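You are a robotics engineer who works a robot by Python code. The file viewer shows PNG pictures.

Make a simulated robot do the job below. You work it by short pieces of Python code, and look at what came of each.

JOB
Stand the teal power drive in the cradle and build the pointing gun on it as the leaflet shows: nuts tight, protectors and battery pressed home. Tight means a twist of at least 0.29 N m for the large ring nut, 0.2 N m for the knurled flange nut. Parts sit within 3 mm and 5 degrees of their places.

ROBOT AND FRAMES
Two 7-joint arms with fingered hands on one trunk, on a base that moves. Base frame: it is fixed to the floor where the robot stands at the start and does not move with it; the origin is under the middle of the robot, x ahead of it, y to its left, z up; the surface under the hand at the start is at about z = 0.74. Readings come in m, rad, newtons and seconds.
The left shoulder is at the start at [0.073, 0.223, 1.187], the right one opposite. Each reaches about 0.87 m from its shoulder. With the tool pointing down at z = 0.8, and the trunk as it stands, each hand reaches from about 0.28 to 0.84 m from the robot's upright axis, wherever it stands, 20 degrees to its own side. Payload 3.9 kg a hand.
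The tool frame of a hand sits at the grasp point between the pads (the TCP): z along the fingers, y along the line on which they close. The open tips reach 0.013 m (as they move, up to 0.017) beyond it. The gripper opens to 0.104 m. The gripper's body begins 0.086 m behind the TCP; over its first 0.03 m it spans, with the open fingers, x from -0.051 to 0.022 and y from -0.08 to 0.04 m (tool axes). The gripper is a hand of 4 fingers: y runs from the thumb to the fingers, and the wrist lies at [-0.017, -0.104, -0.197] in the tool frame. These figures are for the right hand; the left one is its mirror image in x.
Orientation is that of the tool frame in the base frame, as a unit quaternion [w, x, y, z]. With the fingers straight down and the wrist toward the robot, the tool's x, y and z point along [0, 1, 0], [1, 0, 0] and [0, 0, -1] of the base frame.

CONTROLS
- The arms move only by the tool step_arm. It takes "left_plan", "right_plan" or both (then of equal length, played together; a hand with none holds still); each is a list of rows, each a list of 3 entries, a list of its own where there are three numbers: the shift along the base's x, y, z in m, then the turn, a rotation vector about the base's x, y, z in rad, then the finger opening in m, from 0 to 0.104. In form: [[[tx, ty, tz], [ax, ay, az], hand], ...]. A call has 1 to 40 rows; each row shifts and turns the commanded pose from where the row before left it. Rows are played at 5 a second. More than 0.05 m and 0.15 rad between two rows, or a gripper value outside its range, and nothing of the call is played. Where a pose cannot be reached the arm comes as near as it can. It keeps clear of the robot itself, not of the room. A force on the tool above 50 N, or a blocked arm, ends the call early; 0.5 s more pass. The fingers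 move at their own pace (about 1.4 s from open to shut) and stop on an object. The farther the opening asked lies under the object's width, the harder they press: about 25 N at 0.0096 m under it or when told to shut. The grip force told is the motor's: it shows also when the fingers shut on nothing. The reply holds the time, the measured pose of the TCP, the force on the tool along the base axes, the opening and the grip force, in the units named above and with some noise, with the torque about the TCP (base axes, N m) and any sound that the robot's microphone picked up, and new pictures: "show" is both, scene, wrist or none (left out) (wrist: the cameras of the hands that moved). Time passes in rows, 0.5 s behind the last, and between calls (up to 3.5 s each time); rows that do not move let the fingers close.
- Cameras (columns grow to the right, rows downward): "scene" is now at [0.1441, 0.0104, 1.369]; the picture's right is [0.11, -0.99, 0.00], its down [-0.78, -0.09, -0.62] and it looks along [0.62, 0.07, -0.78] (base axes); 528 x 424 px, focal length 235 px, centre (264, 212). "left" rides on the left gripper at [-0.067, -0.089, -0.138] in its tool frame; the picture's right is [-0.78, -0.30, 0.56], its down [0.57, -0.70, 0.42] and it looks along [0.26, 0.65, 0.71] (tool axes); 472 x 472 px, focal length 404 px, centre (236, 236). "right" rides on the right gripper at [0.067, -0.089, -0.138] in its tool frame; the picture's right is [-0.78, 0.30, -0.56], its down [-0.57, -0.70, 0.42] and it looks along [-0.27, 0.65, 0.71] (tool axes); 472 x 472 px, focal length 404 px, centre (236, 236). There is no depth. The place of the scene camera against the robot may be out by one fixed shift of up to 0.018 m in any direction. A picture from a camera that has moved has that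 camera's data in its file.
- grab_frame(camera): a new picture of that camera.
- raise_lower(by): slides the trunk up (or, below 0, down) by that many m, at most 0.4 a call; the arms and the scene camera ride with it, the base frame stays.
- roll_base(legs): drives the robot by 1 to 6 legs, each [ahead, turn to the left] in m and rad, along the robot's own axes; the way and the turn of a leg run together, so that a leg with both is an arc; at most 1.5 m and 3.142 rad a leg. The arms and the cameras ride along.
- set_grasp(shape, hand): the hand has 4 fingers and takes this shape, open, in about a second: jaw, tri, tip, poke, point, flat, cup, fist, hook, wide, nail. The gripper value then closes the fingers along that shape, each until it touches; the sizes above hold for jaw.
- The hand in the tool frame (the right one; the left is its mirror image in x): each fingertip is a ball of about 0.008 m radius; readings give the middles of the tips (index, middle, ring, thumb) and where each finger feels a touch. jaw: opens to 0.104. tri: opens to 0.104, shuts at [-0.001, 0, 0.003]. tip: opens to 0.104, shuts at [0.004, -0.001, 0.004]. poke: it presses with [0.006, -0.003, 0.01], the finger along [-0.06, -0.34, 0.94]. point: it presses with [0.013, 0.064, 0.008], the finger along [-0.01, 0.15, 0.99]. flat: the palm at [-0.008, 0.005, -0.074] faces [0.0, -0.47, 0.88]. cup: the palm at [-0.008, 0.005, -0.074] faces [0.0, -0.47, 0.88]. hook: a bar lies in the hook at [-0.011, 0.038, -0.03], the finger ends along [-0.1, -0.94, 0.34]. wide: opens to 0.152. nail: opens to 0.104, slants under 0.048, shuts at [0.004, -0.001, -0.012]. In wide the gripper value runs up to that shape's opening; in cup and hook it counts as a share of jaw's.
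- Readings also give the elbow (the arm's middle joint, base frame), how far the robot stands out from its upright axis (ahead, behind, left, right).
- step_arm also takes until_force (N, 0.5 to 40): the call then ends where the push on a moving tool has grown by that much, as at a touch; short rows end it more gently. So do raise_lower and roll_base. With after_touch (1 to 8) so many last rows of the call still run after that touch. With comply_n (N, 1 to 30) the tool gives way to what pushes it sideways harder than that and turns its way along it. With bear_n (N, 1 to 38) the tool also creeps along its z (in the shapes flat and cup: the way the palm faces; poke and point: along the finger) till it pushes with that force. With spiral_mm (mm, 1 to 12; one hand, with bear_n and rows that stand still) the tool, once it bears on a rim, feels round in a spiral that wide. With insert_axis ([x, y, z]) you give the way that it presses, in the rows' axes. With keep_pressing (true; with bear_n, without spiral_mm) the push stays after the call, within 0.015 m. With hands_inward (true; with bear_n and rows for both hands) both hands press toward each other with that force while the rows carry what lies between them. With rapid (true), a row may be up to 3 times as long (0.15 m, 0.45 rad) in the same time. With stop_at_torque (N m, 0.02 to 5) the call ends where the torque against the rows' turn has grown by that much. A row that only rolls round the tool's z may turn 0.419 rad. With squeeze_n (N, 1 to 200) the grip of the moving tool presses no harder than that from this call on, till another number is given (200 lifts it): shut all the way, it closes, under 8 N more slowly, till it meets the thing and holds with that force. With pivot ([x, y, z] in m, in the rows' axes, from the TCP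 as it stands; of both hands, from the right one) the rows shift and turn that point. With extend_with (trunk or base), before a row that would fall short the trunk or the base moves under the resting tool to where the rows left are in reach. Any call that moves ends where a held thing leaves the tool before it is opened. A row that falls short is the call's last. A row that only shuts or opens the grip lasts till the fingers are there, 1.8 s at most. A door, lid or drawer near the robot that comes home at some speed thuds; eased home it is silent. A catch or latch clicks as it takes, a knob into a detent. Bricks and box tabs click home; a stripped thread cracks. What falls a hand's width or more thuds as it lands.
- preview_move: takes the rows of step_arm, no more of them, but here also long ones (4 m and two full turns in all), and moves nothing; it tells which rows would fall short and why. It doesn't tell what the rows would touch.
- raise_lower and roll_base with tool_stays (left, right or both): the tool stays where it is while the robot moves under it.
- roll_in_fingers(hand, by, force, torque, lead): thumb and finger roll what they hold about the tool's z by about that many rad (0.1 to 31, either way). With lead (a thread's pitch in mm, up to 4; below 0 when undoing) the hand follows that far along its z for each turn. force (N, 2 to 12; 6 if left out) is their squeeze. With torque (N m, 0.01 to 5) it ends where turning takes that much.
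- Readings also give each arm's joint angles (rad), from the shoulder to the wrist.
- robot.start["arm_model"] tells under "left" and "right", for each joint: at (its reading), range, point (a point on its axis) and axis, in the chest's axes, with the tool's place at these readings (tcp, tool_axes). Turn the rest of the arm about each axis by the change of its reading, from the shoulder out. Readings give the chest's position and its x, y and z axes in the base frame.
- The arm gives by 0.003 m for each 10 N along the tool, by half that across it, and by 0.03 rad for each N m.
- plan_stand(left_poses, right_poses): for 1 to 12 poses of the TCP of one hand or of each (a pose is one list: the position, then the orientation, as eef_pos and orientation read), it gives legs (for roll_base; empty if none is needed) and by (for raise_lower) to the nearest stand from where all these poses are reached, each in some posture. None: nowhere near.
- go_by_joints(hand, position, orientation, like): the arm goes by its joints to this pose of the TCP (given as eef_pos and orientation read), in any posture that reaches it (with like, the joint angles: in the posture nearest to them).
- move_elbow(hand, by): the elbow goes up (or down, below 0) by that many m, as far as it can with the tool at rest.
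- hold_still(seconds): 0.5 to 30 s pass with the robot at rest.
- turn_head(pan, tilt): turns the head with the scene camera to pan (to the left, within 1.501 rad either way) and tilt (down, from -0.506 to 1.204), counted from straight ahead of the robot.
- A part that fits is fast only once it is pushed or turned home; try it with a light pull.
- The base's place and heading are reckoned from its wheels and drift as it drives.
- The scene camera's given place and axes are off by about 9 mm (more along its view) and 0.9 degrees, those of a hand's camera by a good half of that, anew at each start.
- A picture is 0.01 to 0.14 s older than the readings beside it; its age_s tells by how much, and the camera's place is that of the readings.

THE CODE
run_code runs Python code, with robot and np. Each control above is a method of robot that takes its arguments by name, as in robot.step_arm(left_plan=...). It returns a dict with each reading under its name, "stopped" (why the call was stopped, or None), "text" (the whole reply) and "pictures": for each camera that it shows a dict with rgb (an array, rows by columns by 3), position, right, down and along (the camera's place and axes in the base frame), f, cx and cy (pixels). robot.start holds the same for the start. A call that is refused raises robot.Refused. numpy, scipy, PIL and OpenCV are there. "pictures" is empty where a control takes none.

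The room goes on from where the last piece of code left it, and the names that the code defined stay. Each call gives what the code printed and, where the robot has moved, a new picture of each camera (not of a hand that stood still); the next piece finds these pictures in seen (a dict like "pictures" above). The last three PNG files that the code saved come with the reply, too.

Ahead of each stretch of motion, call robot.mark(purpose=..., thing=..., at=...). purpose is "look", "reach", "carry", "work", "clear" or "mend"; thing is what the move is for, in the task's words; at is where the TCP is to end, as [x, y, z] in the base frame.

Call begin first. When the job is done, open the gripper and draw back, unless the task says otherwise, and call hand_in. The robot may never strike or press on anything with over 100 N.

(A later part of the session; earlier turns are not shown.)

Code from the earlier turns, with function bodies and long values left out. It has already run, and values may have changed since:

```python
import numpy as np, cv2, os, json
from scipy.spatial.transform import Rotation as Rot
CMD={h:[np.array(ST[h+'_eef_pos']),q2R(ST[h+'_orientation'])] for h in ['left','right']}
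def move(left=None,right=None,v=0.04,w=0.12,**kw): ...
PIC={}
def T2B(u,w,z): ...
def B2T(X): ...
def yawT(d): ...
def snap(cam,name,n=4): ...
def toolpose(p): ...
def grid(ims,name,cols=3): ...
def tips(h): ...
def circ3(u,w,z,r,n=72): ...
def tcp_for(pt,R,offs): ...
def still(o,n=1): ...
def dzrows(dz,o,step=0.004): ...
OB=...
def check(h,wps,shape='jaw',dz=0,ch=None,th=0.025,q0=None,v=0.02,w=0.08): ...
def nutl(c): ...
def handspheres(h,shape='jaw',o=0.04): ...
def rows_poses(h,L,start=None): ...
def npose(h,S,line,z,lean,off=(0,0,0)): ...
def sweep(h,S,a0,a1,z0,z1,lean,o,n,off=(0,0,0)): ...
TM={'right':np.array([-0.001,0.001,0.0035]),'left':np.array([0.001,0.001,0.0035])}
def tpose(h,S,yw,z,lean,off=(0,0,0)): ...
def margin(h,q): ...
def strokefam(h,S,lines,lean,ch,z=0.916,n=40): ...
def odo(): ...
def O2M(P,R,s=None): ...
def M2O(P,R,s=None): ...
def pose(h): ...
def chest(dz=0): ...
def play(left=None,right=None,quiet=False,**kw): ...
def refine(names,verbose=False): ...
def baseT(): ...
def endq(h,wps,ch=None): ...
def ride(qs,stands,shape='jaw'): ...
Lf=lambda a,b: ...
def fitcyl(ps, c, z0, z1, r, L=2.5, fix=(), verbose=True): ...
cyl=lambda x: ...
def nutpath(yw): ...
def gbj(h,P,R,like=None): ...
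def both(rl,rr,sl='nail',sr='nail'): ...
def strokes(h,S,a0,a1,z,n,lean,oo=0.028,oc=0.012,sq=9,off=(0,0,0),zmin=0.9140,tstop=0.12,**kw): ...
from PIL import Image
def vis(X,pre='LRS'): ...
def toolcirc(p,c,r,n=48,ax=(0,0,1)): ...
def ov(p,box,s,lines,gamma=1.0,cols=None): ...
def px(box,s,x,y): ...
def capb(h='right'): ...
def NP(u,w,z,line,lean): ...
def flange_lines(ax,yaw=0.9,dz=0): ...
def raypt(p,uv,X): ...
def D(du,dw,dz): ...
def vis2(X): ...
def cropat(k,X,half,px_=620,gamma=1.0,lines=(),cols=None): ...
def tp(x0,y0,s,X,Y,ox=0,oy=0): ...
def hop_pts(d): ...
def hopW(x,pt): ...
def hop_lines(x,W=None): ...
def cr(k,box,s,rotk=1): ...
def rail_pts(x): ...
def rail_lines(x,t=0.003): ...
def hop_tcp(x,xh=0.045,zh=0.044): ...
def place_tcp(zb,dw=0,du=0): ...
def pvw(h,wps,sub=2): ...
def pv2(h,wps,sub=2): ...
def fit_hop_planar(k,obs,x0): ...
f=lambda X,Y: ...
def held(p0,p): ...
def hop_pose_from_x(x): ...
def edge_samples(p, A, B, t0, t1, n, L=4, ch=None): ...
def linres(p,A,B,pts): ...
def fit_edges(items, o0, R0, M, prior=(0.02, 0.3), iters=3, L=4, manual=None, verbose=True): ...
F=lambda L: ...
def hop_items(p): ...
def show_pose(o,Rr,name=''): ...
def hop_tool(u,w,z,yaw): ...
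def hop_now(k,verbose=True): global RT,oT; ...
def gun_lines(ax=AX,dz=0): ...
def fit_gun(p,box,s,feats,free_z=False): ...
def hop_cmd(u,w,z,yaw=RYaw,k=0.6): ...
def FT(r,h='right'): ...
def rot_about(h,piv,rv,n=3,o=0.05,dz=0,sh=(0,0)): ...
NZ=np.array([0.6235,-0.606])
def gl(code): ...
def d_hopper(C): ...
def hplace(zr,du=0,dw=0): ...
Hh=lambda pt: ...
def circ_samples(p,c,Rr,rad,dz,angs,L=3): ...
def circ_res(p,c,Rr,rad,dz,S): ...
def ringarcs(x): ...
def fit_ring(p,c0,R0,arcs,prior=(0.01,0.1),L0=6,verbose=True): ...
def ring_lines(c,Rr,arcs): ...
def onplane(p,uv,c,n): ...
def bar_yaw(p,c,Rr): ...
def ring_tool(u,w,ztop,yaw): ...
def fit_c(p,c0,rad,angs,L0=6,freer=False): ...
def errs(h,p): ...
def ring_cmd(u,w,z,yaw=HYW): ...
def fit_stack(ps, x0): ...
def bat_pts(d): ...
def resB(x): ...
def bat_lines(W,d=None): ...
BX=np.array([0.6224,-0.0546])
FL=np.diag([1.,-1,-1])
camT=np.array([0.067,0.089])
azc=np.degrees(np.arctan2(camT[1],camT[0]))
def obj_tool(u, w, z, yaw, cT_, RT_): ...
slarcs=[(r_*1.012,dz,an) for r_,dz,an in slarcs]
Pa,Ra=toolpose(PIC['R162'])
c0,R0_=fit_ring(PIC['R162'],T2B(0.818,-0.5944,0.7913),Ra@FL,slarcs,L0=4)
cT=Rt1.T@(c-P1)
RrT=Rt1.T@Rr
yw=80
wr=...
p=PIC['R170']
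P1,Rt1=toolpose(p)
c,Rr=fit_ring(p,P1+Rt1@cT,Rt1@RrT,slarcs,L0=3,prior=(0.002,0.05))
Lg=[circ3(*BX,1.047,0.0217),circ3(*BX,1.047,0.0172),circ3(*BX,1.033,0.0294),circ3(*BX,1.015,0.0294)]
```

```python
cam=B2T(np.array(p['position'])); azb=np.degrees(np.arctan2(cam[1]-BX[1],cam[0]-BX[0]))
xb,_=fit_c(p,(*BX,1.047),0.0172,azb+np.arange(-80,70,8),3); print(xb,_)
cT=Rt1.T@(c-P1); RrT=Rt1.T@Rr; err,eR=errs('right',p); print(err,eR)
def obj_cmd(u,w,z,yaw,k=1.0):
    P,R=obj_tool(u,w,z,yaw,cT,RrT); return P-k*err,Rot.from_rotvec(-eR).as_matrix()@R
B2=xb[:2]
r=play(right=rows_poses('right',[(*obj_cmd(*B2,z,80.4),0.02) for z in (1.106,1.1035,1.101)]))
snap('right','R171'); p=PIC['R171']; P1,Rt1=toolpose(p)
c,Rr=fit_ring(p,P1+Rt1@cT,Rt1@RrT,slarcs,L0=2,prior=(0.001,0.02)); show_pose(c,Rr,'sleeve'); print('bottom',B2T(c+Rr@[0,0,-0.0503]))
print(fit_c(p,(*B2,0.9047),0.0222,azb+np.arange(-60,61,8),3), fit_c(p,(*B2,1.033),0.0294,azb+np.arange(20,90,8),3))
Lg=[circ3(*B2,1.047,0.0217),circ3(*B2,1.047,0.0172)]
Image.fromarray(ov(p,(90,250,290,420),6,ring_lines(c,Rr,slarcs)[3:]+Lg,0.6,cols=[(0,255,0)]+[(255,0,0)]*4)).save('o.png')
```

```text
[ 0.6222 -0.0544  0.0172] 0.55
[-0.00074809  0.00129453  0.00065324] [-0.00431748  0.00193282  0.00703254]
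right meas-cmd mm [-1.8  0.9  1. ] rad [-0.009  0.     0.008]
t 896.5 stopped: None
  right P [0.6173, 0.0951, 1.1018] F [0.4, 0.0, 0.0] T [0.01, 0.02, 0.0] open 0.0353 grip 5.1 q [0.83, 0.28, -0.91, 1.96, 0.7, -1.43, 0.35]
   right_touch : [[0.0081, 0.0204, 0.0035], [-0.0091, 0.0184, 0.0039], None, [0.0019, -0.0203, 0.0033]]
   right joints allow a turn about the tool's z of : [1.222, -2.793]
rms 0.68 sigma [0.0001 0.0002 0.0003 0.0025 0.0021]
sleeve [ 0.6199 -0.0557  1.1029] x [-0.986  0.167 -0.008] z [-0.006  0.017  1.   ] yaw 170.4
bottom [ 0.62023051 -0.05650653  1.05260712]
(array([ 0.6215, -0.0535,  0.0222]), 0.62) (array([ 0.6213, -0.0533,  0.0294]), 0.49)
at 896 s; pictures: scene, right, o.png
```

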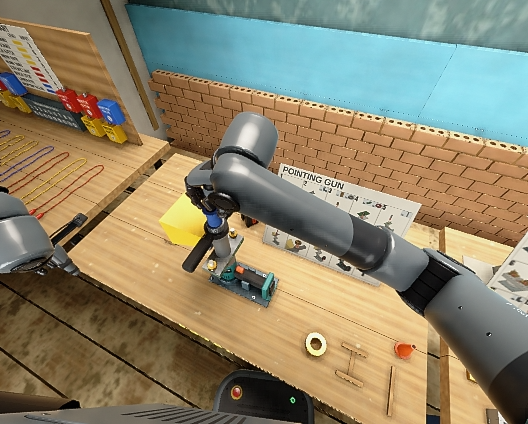

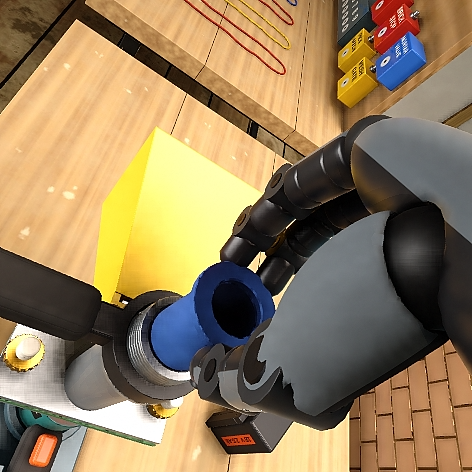

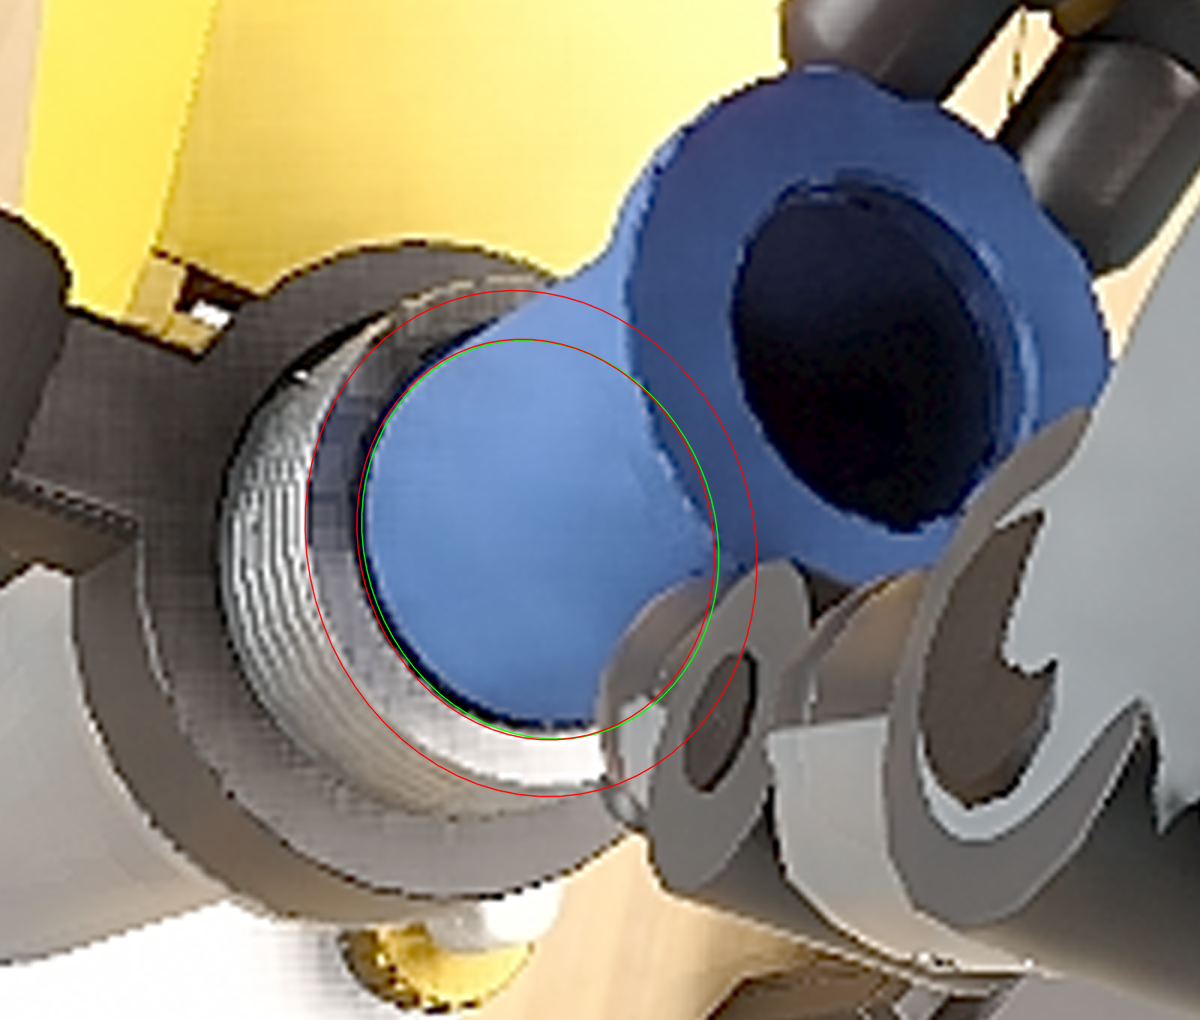

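```python
c,Rr=P1+Rt1@cT,Rt1@RrT; show_pose(c,Rr); sb=B2T(c+Rr@[0,0,-0.0503]); print(sb)
xb,_=fit_c(p,(0.6214,-0.0535,1.047),0.0172,azb+np.arange(-50,70,8),1); print(xb,_)
Lg=[circ3(0.6214,-0.0535,1.047,0.0217),circ3(0.6214,-0.0535,1.047,0.0172)]
Image.fromarray(ov(p,(120,270,240,400),9,ring_lines(c,Rr,slarcs)[3:]+Lg,0.6,cols=[(0,255,0)]+[(255,0,0)]*4)).save('o.png')
```

```text
[ 0.6213 -0.0547  1.1013] x [-0.986  0.167 -0.002] z [-0.002  0.004  1.   ] yaw 170.4
[ 0.62139071 -0.05494437  1.05101363]
[ 0.6227 -0.0542  0.0172] 0.64
at 896 s; pictures: o.png
```

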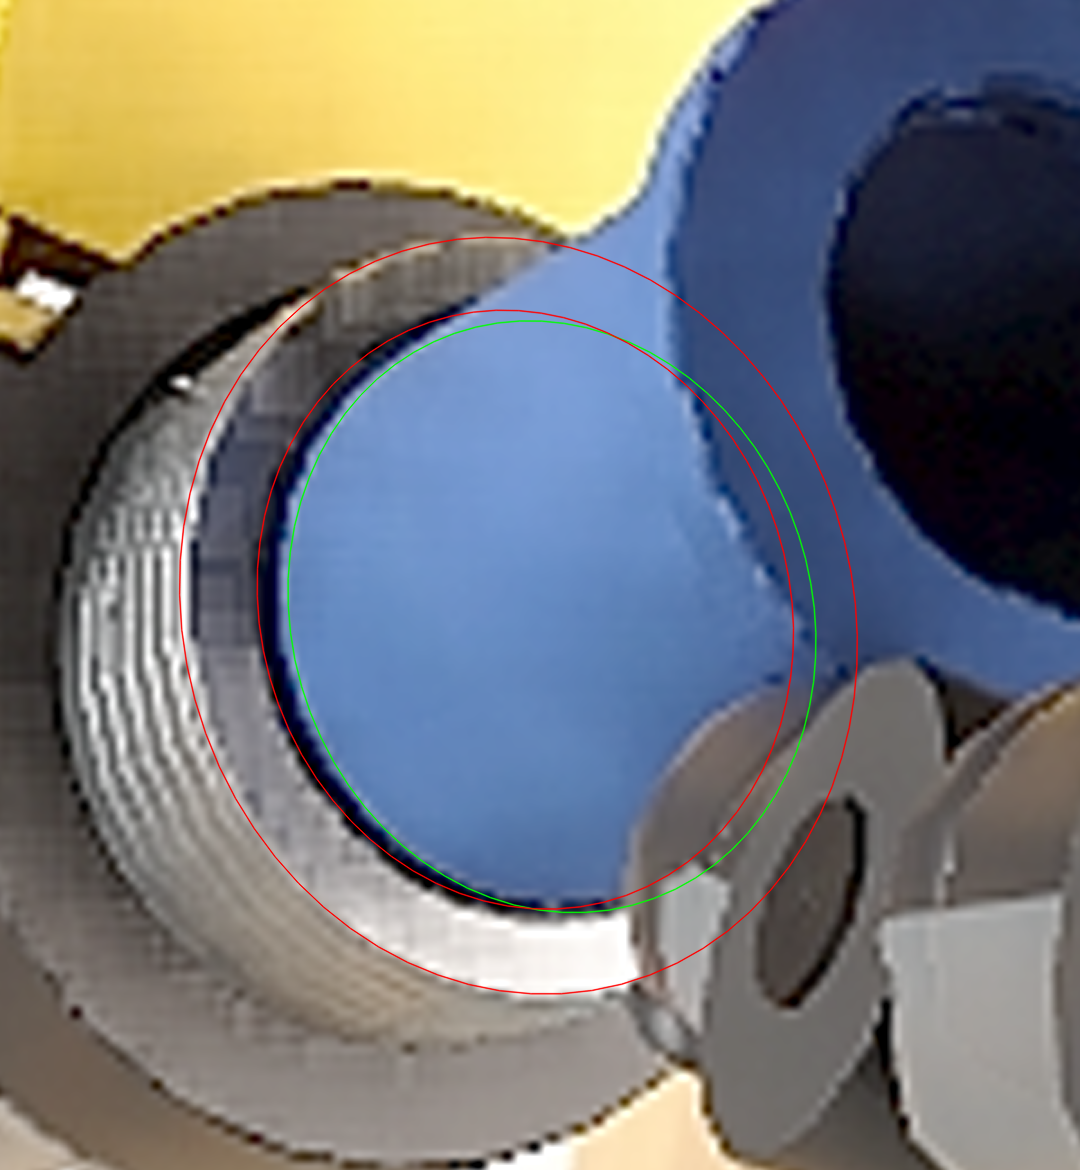

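```python
P,R=CMD['right']
robot.mark(purpose='work',thing='blue sleeve',at=(P-np.array([0,0,0.045])).tolist())
L=[(P+D(0.0005,0.0008,-z),R,0.02) for z in [0.0005,0.002,0.004,0.006,0.008,0.011,0.015]]
r=play(right=rows_poses('right',L)+still(0.02,3),until_force=1.8); print(FT(r))
snap('right','R172'); p=PIC['R172']; P1,Rt1=toolpose(p); c,Rr=P1+Rt1@cT,Rt1@RrT; show_pose(c,Rr)
Image.fromarray(ov(p,(120,240,300,400),6,ring_lines(c,Rr,slarcs),0.6)).save('o.png')
```

```text
right meas-cmd mm [-1.4  2.   0.4] rad [-0.009  0.     0.008]
t 898.6 stopped: None
  right P [0.618, 0.0971, 1.0862] F [-1.3, 0.2, -0.2] T [0.01, 0.0, 0.04] open 0.0355 grip 5.0 q [0.81, 0.28, -0.94, 1.94, 0.68, -1.39, 0.34]
   left_mean force : [0.02, 0.17, -0.04]
   right_mean force : [-0.21, 0.18, -0.07]
   right_touch : [[0.0084, 0.022, 0.0037], [-0.0091, 0.0185, 0.0036], None, [0.0021, -0.0203, 0.0031]]
   right joints allow a turn about the tool's z of : [1.222, -2.793]
(array([-0.16,  0.22, -0.07]), array([ 0.01 , -0.002,  0.04 ]))
 [ 0.6224 -0.0539  1.0856] x [-0.986  0.168 -0.002] z [-0.001  0.005  1.   ] yaw 170.4
at 899 s; pictures: scene, right, o.png
```

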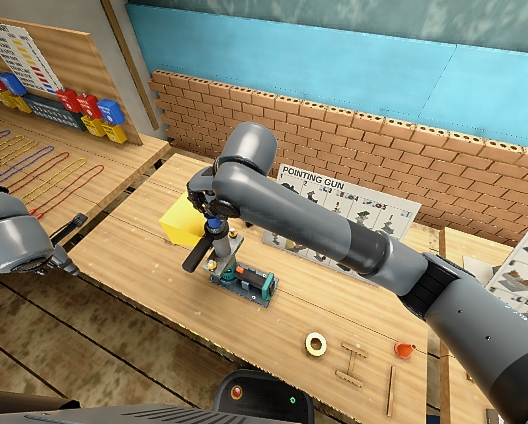

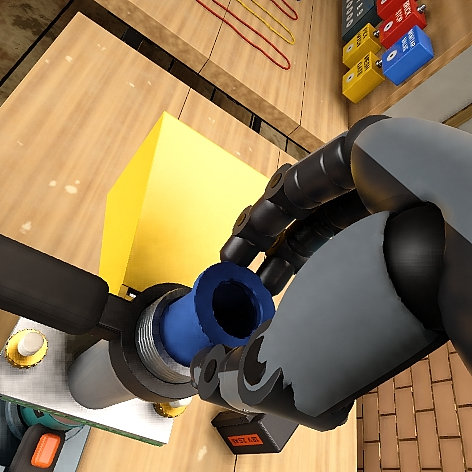

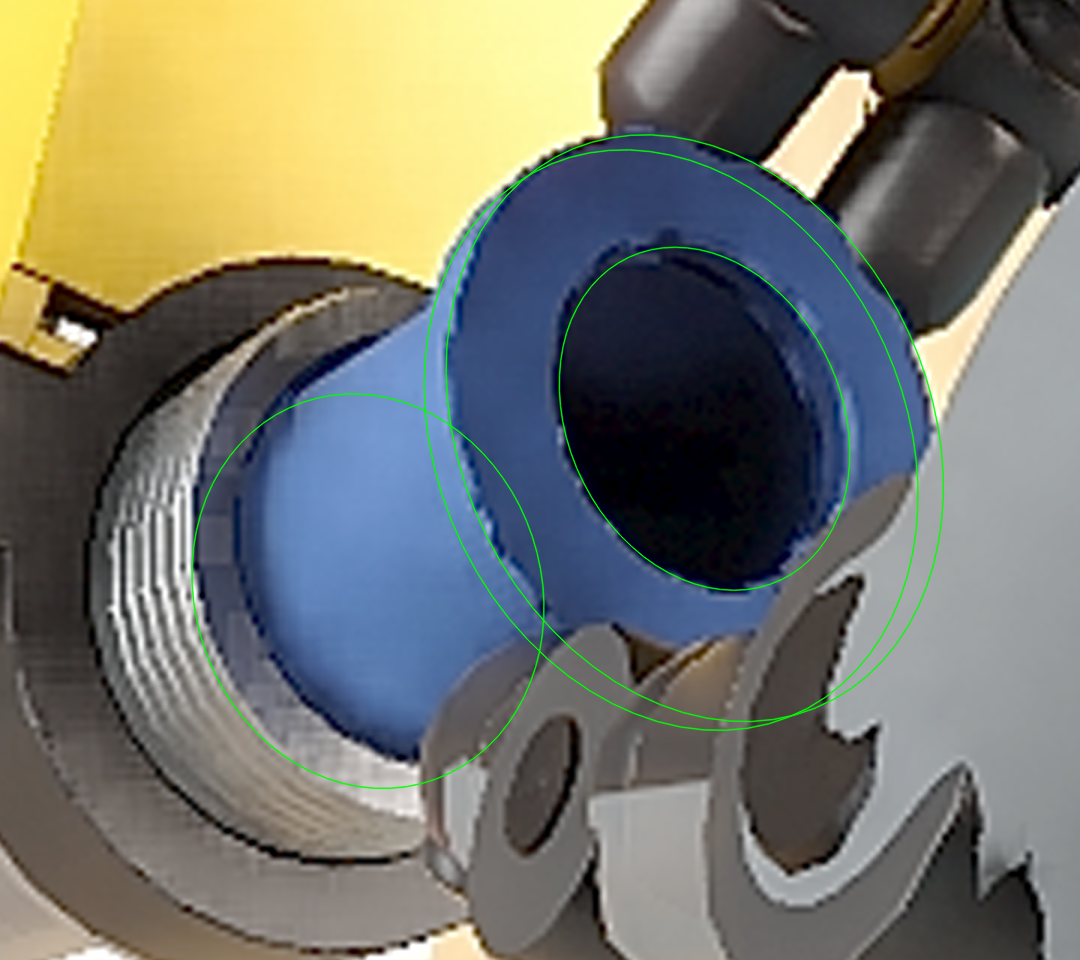

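```python
P,R=CMD['right']
L=[(P+D(0,0,-z),R,0.02) for z in [0.004,0.009,0.014,0.019,0.024,0.027,0.029,0.031,0.033,0.035]]
r=play(right=rows_poses('right',L),until_force=2.0); print(FT(r))
snap('right','R173'); p=PIC['R173']; P1,Rt1=toolpose(p); c,Rr=P1+Rt1@cT,Rt1@RrT; show_pose(c,Rr)
Image.fromarray(ov(p,(120,240,300,400),6,ring_lines(c,Rr,slarcs),0.6)).save('o.png')
```

```text
right meas-cmd mm [-0.2  1.2  8. ] rad [-0.009  0.     0.008]
t 900.9 stopped: stopped in row 9 (right hand): the force on the tool changed by as much as was asked; the commanded pose now lies on the row's line, as far along as the tool got
  right P [0.6192, 0.0963, 1.0588] F [-0.5, 0.2, -0.9] T [0.0, 0.0, 0.01] open 0.0361 grip 5.8 q [0.77, 0.28, -0.97, 1.92, 0.65, -1.34, 0.32]
   right_touch : [[0.0082, 0.0208, 0.0033], [-0.0097, 0.0193, 0.0025], None, [0.0025, -0.0196, 0.0036]]
   right joints allow a turn about the tool's z of : [1.396, -2.618]
   stopped in row 9 (right hand) : the force on the tool changed by as much as was asked; the commanded pose now lies on the row's line, as far along as the tool got
(array([-0.44,  0.31, -0.9 ]), array([0.  , 0.  , 0.01]))
 [ 0.6228 -0.054   1.0577] x [-0.986  0.168 -0.001] z [-0.001  0.005  1.   ] yaw 170.4
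at 901 s; pictures: scene, right, o.png
```

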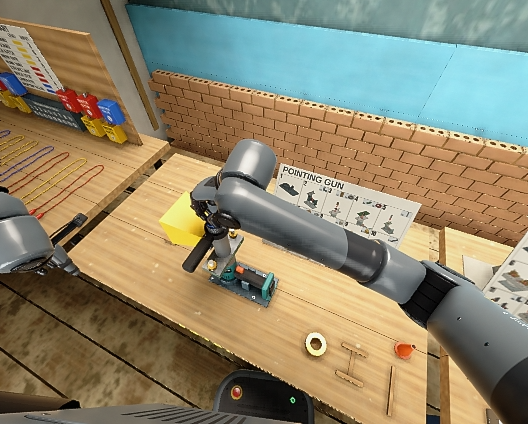

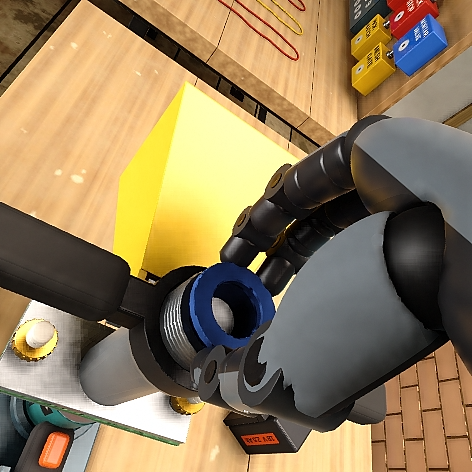

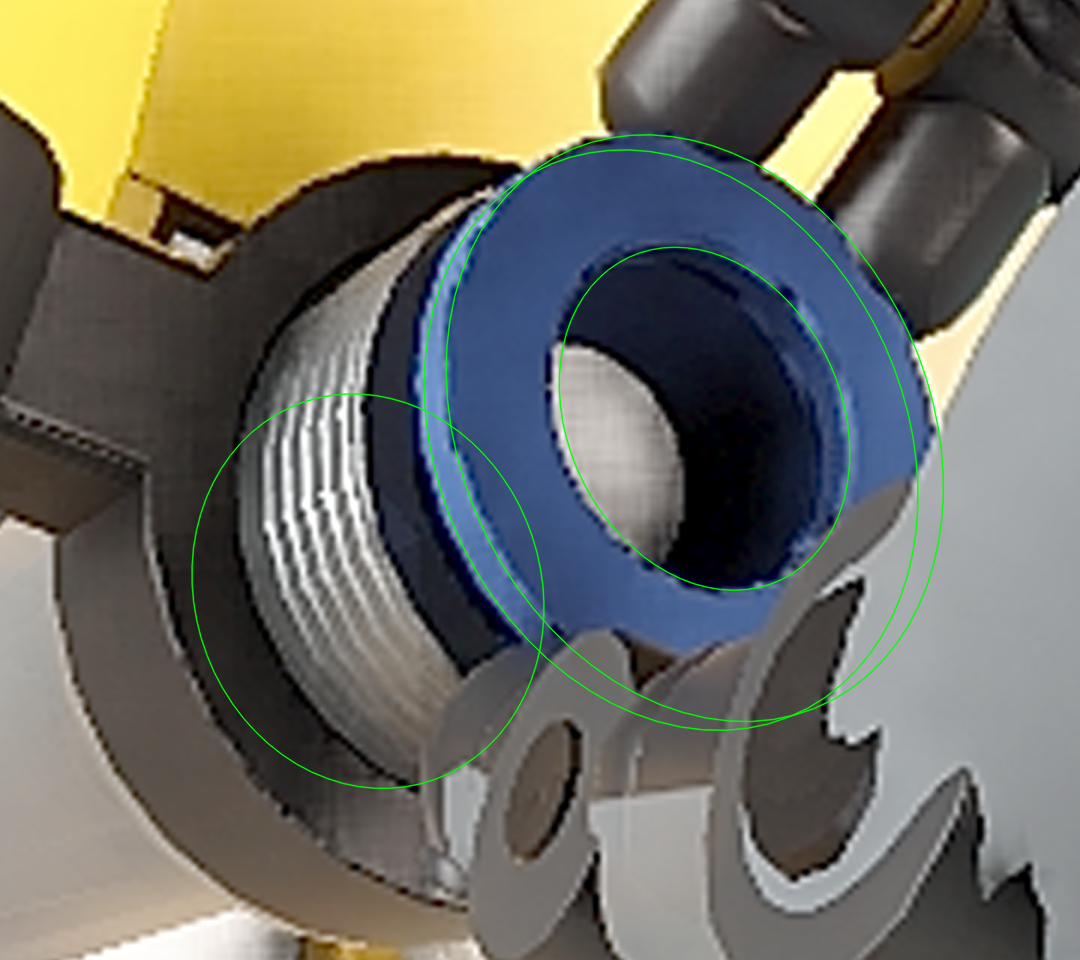

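```python
P,R=CMD['right']
robot.mark(purpose='clear',thing='blue sleeve',at=(P+D(0,0,0.035)).tolist())
r=play(right=still(0.042,1)+still(0.052,1)+dzrows(0.035,0.055,step=0.012))
snap('right','R174'); p=PIC['R174']
xb,_=fit_c(p,(*BX,1.033),0.0294,azb+np.arange(-30,80,8),3); print(xb,_)
Lg=[circ3(*xb[:2],1.0505,0.0211),circ3(*xb[:2],1.0505,0.0124),circ3(*xb[:2],1.047,0.0217),circ3(*xb[:2],1.033,0.0294)]
a=cropat('R174',T2B(*BX,1.045),0.035,px_=620,lines=Lg,gamma=0.6)
LN=[circ3(*NZ,0.745,0.021),circ3(*NZ,0.749,0.021),circ3(*NZ,0.749,0.0148),circ3(*NZ,0.810,0.0068)]
grid([a]+[cropat(k,T2B(*NZ,0.775),0.05,lines=LN) for k in ('R63','R64','R92','R133','R134')],'o.png')
```

```text
right meas-cmd mm [-0.8 -0.6  1. ] rad [0.002 0.    0.   ]
t 903.1 stopped: None
  right P [0.6184, 0.0957, 1.0948] F [0.6, 1.0, 0.4] T [0.0, 0.03, 0.01] open 0.0545 grip 0.0 q [0.82, 0.28, -0.92, 1.95, 0.69, -1.41, 0.34]
   right joints allow a turn about the tool's z of : [1.222, -2.793]
[ 0.6202 -0.0547  0.0294] 0.76
at 903 s; pictures: scene, right, o.png
```

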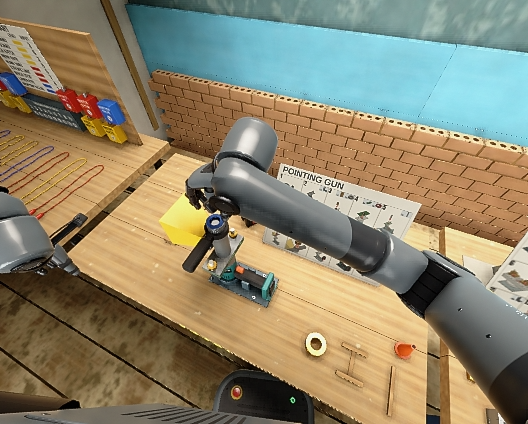

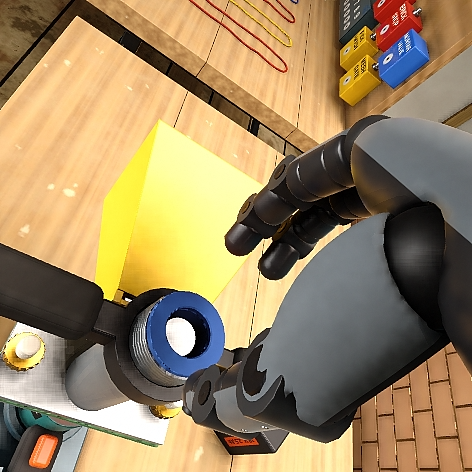

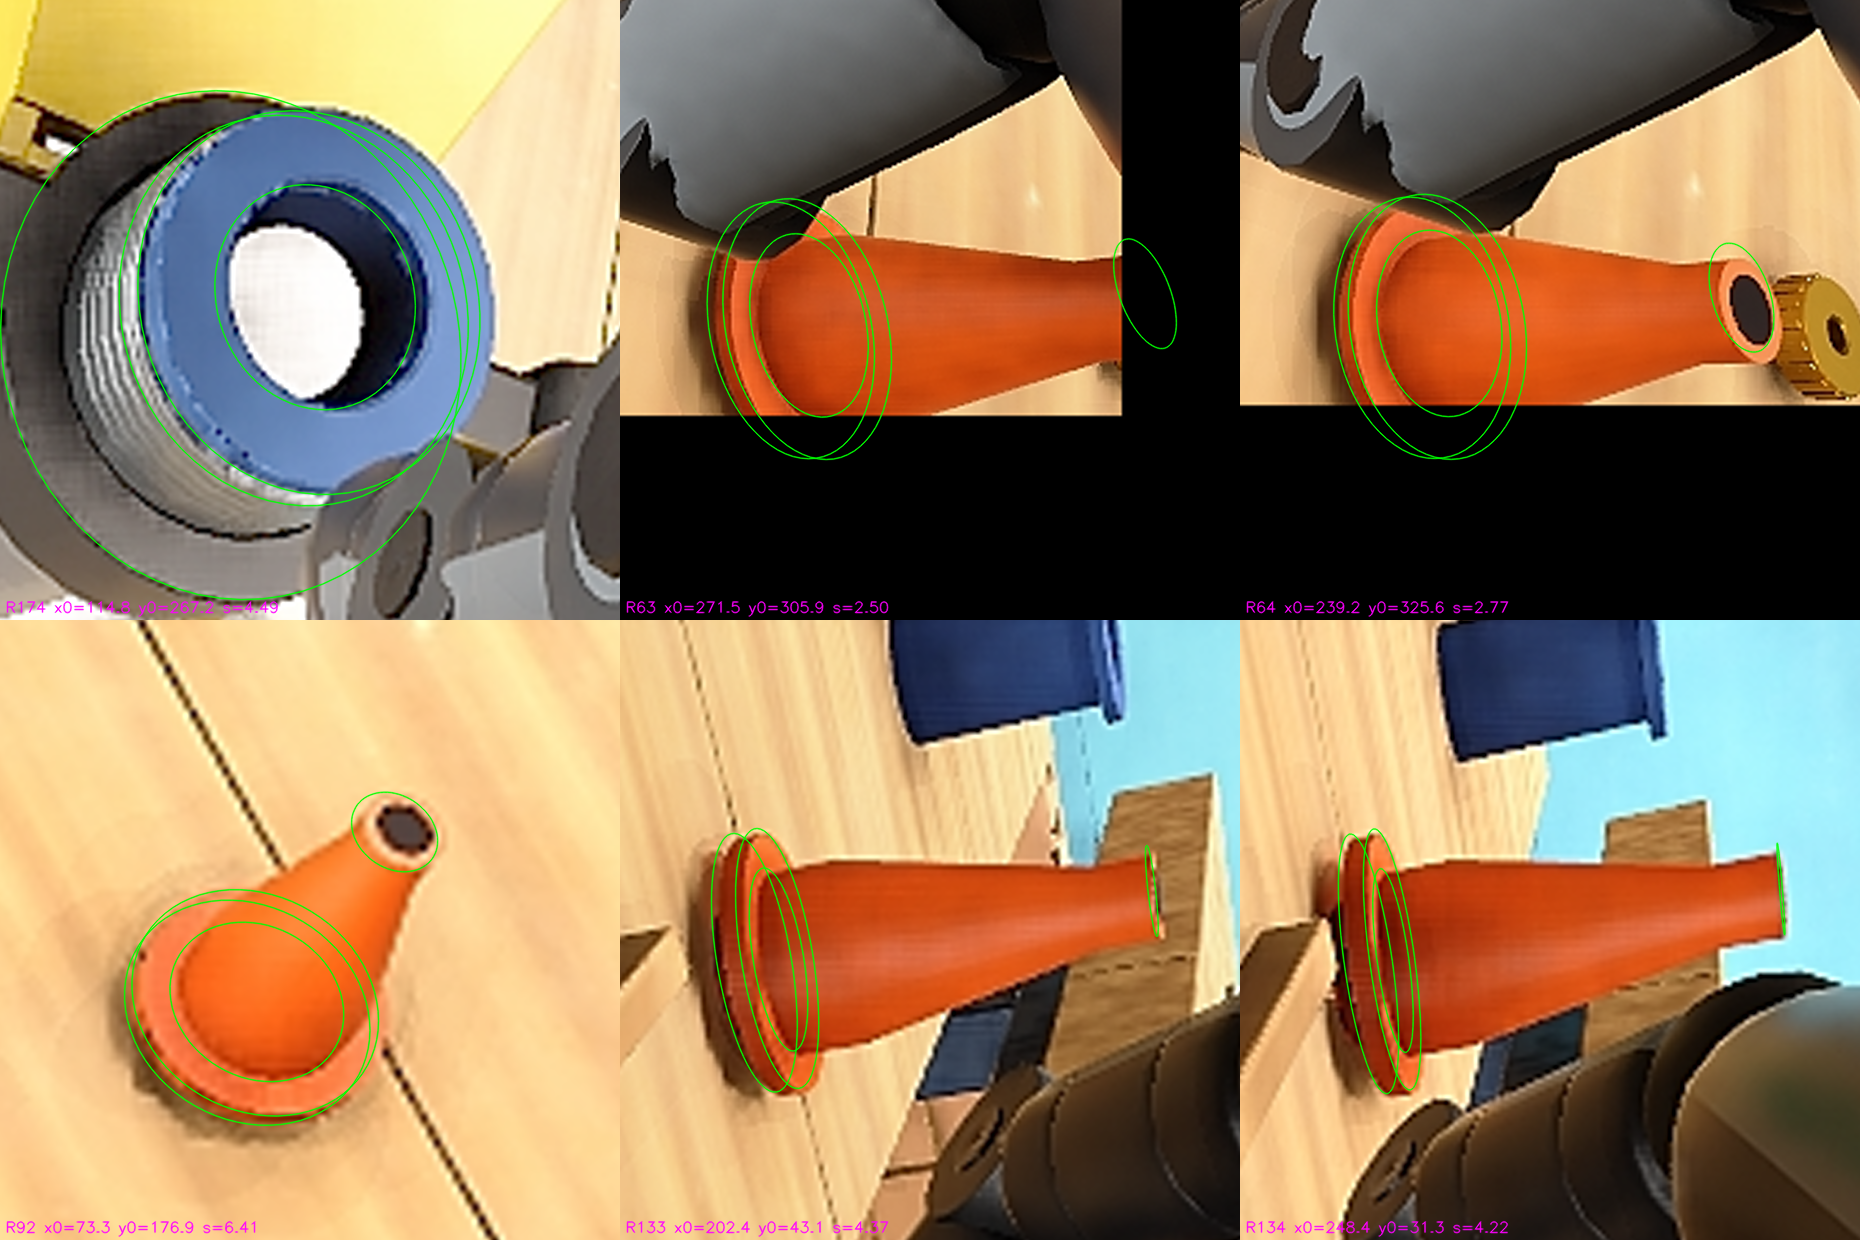

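```python
NZ=np.array([0.6245,-0.6067])
for yw in (20,35,50):
    Rn=yawT(yw); Pn=tcp_for((*NZ,0.7595),Rn,TM['right'])
    wr=[(T2B(0.622,-0.16,1.10),yawT(75),0.055),(T2B(0.62,-0.45,1.0),yawT(yw+15),0.055),(Pn+D(0,0.005,0.11),Rn,0.052),(Pn+D(0,0,0.065),Rn,0.052)]
    print(yw,end=' '); check('right',wr+[(Pn,Rn,0.05)],'tri')
```

```text
20 right ik 0.0536 q [-0.51, -0.31, 0.45, 1.98, 0.49, -0.97, -0.9] clear {'nozzle': (0.004, [0.592, -0.617, 0.759])}
35 right ik 0.0469 q [-0.4, -0.3, 0.59, 1.94, 0.6, -1.19, -1.2] clear {'nozzle': (0.005, [0.596, -0.625, 0.768])}
50 right ik 0.032 q [-0.29, -0.27, 0.69, 1.89, 0.63, -1.4, -1.44] clear {'nozzle': (0.005, [0.636, -0.574, 0.768]), 'table2': (0.016, [0.59, -0.647, 0.81])}
at 903 s; pictures: none, as the robot has not moved
```

```python
for yw in (25,40):
    Rn=yawT(yw); Pn=tcp_for((*NZ,0.7595),Rn,TM['right'])
    wr=[(T2B(0.64,-0.17,1.08),yawT(75),0.055),(T2B(0.69,-0.40,0.95),yawT(yw+18),0.055),(Pn+D(0.02,0.02,0.105),Rn,0.052),(Pn+D(0,0,0.065),Rn,0.052)]
    print(yw,end=' '); check('right',wr+[(Pn,Rn,0.05)],'tri'); print(pv2('right',wr+[(Pn,Rn,0.05)],3))
```

```text
25 right ik 0.0003 q [-0.73, 0.73, -0.26, 1.9, 0.26, -0.35, 0.31] clear {'nozzle': (0.004, [0.593, -0.62, 0.759])}
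odo [-0.00077327 -0.00267241 -0.00305811]
every row is in reach
right fingertips at the last pose, as now bent (base frame): [[0.77, -0.411, 0.76], [0.783, -0.427, 0.76], [0.762, -0.468, 0.818], [0.721, -0.463, 0.761]]
40 right ik 0.0003 q [-0.69, 0.9, -0.29, 1.92, 0.72, -0.32, -0.16] clear {'nozzle': (0.005, [0.598, -0.628, 0.769]), 'table2': (0.023, [0.583, -0.64, 0.81])}
odo [-0.00077327 -0.00267241 -0.00305811]
every row is in reach
right fingertips at the last pose, as now bent (base frame): [[0.761, -0.407, 0.76], [0.778, -0.419, 0.76], [0.769, -0.464, 0.818], [0.727, -0.47, 0.761]]
at 903 s; pictures: scene
```

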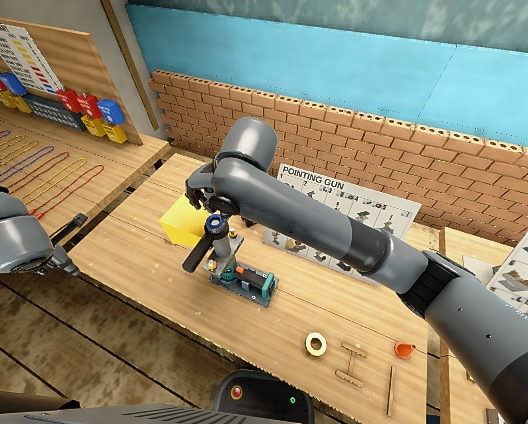

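```python
NYW=33; Rn=yawT(NYW); Pn=tcp_for((*NZ,0.7595),Rn,TM['right'])
wr=[(T2B(0.64,-0.17,1.08),yawT(75),0.055),(T2B(0.69,-0.40,0.95),yawT(NYW+18),0.055),(Pn+D(0.02,0.02,0.105),Rn,0.052),(Pn+D(0,0,0.07),Rn,0.052),(Pn+D(0,0,0.055),Rn,0.052)]
robot.mark(purpose='reach',thing='orange nozzle',at=Pn.tolist())
r=move(right=wr,v=0.038)
snap('right','R175'); p=PIC['R175']
cam=B2T(np.array(p['position'])); az=np.degrees(np.arctan2(cam[1]-NZ[1],cam[0]-NZ[0]))
print(fit_c(p,(*NZ,0.7452),0.021,az+np.arange(-70,60,8),4,True),fit_c(p,(*NZ,0.8105),0.0063,np.arange(0,360,15),4,True))
LN=[circ3(*NZ,0.745,0.021),circ3(*NZ,0.749,0.021),circ3(*NZ,0.749,0.0148),circ3(*NZ,0.8105,0.0063)]
Image.fromarray(cropat('R175',T2B(*NZ,0.775),0.05,px_=900,lines=LN)).save('o.png')
```

```text
right meas-cmd mm [-0.7 -0.2  0.3] rad [0.003 0.001 0.002]
t 907.2 stopped: None
  right P [0.7499, -0.4395, 0.8183] F [-0.6, -0.1, 0.3] T [-0.01, -0.01, 0.01] open 0.0533 grip 0.0 q [-0.84, 0.9, -0.17, 2.1, 0.49, -0.39, 0.13]
   right joints allow a turn about the tool's z of : [0.873, -0.349]
(array([ 0.6248, -0.6069,  0.0202]), 0.88) (array([ 0.6253, -0.6075,  0.0065]), 0.4)
at 907 s; pictures: scene, right, o.png
```

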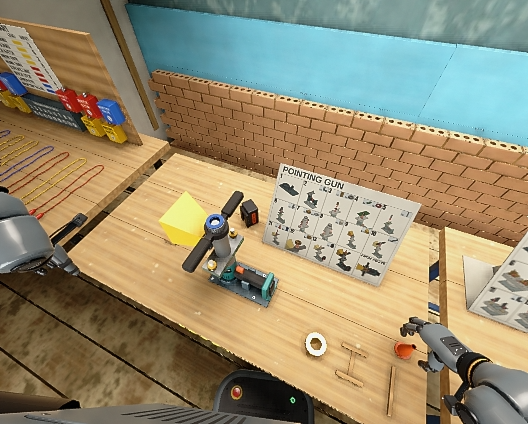

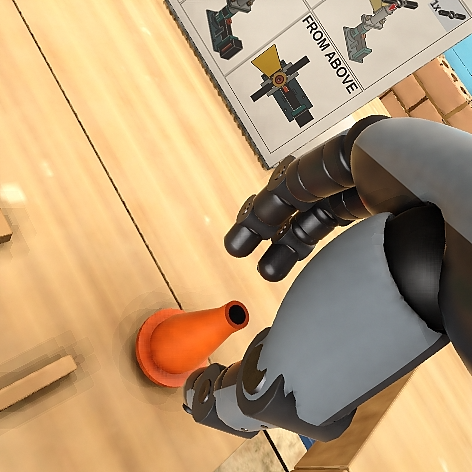

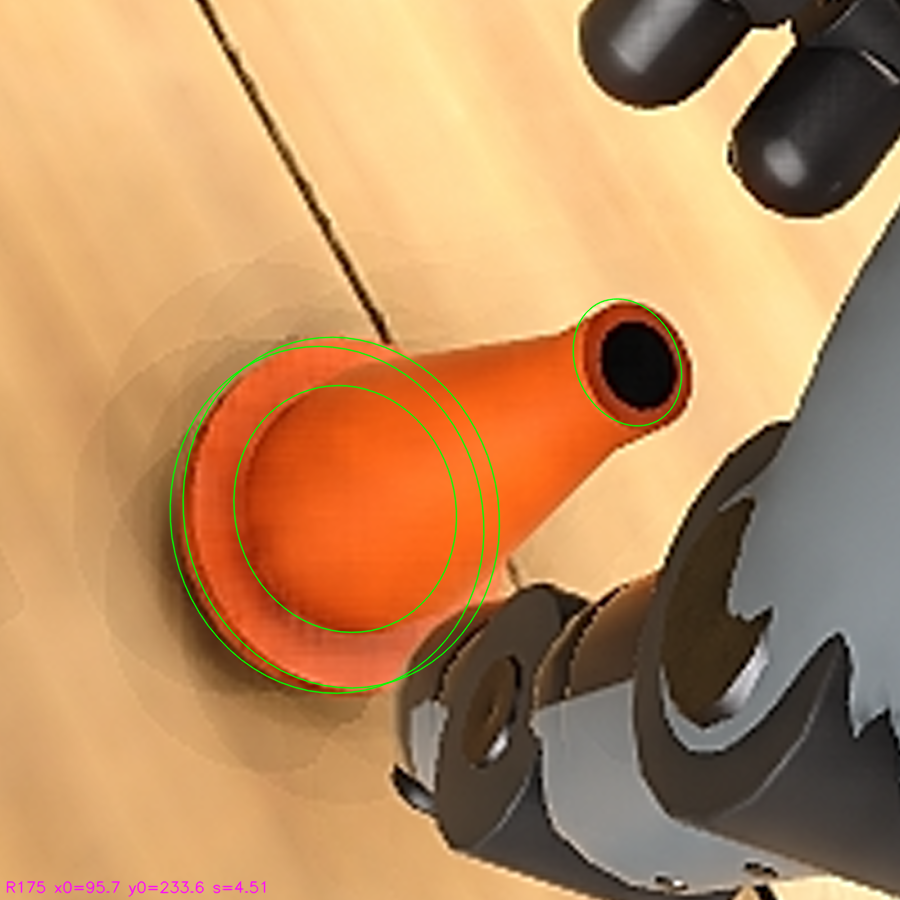

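```python
NZ=np.array([0.6253,-0.6073]); Pn=tcp_for((NZ[0]+0.0004,NZ[1],0.7600),Rn,TM['right'])
r=move(right=[(Pn+D(0,0,0.02),Rn,0.048),(Pn,Rn,0.046)],v=0.012,quiet=True)
snap('right','R176'); t=tips('right'); print(t, r['right_touch'] if 'right_touch' in r else None, r['right_contact_force'])
print((t[0]+t[1])/4+t[3]/2)
```

```text
[[ 0.64358342 -0.58334602  0.76056215]
 [ 0.65469283 -0.60129143  0.76050683]
 [ 0.63355814 -0.63746481  0.8182162 ]
 [ 0.59566995 -0.62630489  0.76136507]] None [-0.7, 0.5, -0.3]
[ 0.62240404 -0.60931181  0.76094978]
at 909 s; pictures: scene, right
```

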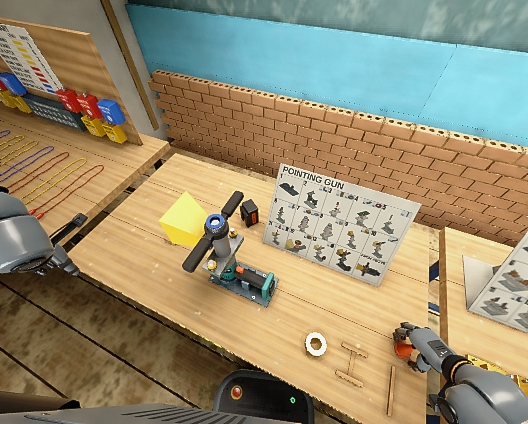

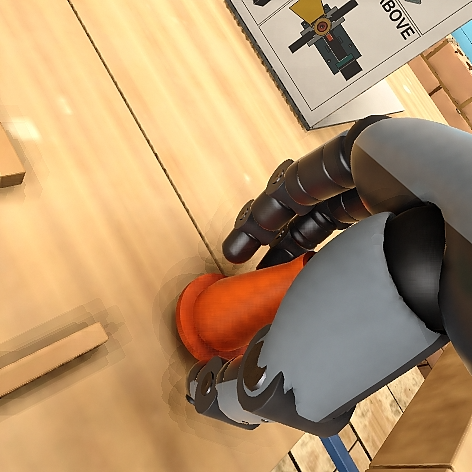

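```python
P,R=CMD['right']
r=play(right=rows_poses('right',[(P+D(0.0015,0.001,-0.0007),R,0.039)])+still(0.031,1)+still(0.01,5),squeeze_n=6)
print(tips('right')); snap('right','R177')
robot.mark(purpose='carry',thing='orange nozzle',at=T2B(BX[0],BX[1],1.075).tolist())
r=play(right=dzrows(0.03,0.01,step=0.008)+still(0.01,1))
snap('right','R178')
ims=[]
for k in ('R176','R177'):
    p=PIC[k]; ims.append(ov(p,(160,240,320,380),3.9,[circ3(*NZ,0.745,0.0205),circ3(*NZ,0.749,0.0205),circ3(*NZ,0.749,0.0145),circ3(*NZ,0.8105,0.0065)],0.7))
Hd=held(PIC['R177'],PIC['R178'])
ims.append(ov(PIC['R178'],(160,240,320,380),3.9,[np.array([Hd(X) for X in L]) for L in [circ3(*NZ,0.745,0.0205),circ3(*NZ,0.749,0.0205),circ3(*NZ,0.749,0.0145),circ3(*NZ,0.8105,0.0065)]],0.7))
Image.fromarray(np.hstack(ims)).save('o.png')
```

```text
right meas-cmd mm [-1.3 -0.9  0.2] rad [ 0.002 -0.001  0.002]
t 911.2 stopped: None
  right P [0.7519, -0.4391, 0.763] F [1.2, -0.7, 0.1] T [0.0, 0.01, 0.01] open 0.025 grip 6.0 q [-0.71, 0.83, -0.28, 1.91, 0.49, -0.32, 0.08]
   left_mean force : [0.04, 0.16, -0.07]
   right_mean force : [0.17, 0.04, 0.33]
   right_touch : [[0.0057, 0.0151, 0.0036], [-0.0082, 0.0139, 0.0024], None, [-0.0009, -0.0146, 0.0028]]
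   right joints allow a turn about the tool's z of : [0.698, -0.349]
[[ 0.63581386 -0.58761754  0.75884409]
 [ 0.64612102 -0.60525138  0.75972724]
 [ 0.63595738 -0.63510145  0.82496691]
 [ 0.60674016 -0.61864304  0.75975982]]
right meas-cmd mm [-1.  0.  1.] rad [ 0.002 -0.001  0.002]
t 912.5 stopped: None
  right P [0.7522, -0.4382, 0.7938] F [0.1, 0.1, -0.2] T [-0.03, 0.0, 0.0] open 0.025 grip 5.8 q [-0.77, 0.87, -0.22, 2.01, 0.49, -0.36, 0.12]
   right_touch : [[0.0047, 0.0152, 0.0041], [-0.0081, 0.0143, 0.0031], None, [-0.001, -0.0141, 0.0026]]
   right joints allow a turn about the tool's z of : [0.873, -0.349]
at 912 s; pictures: scene, right, o.png
```

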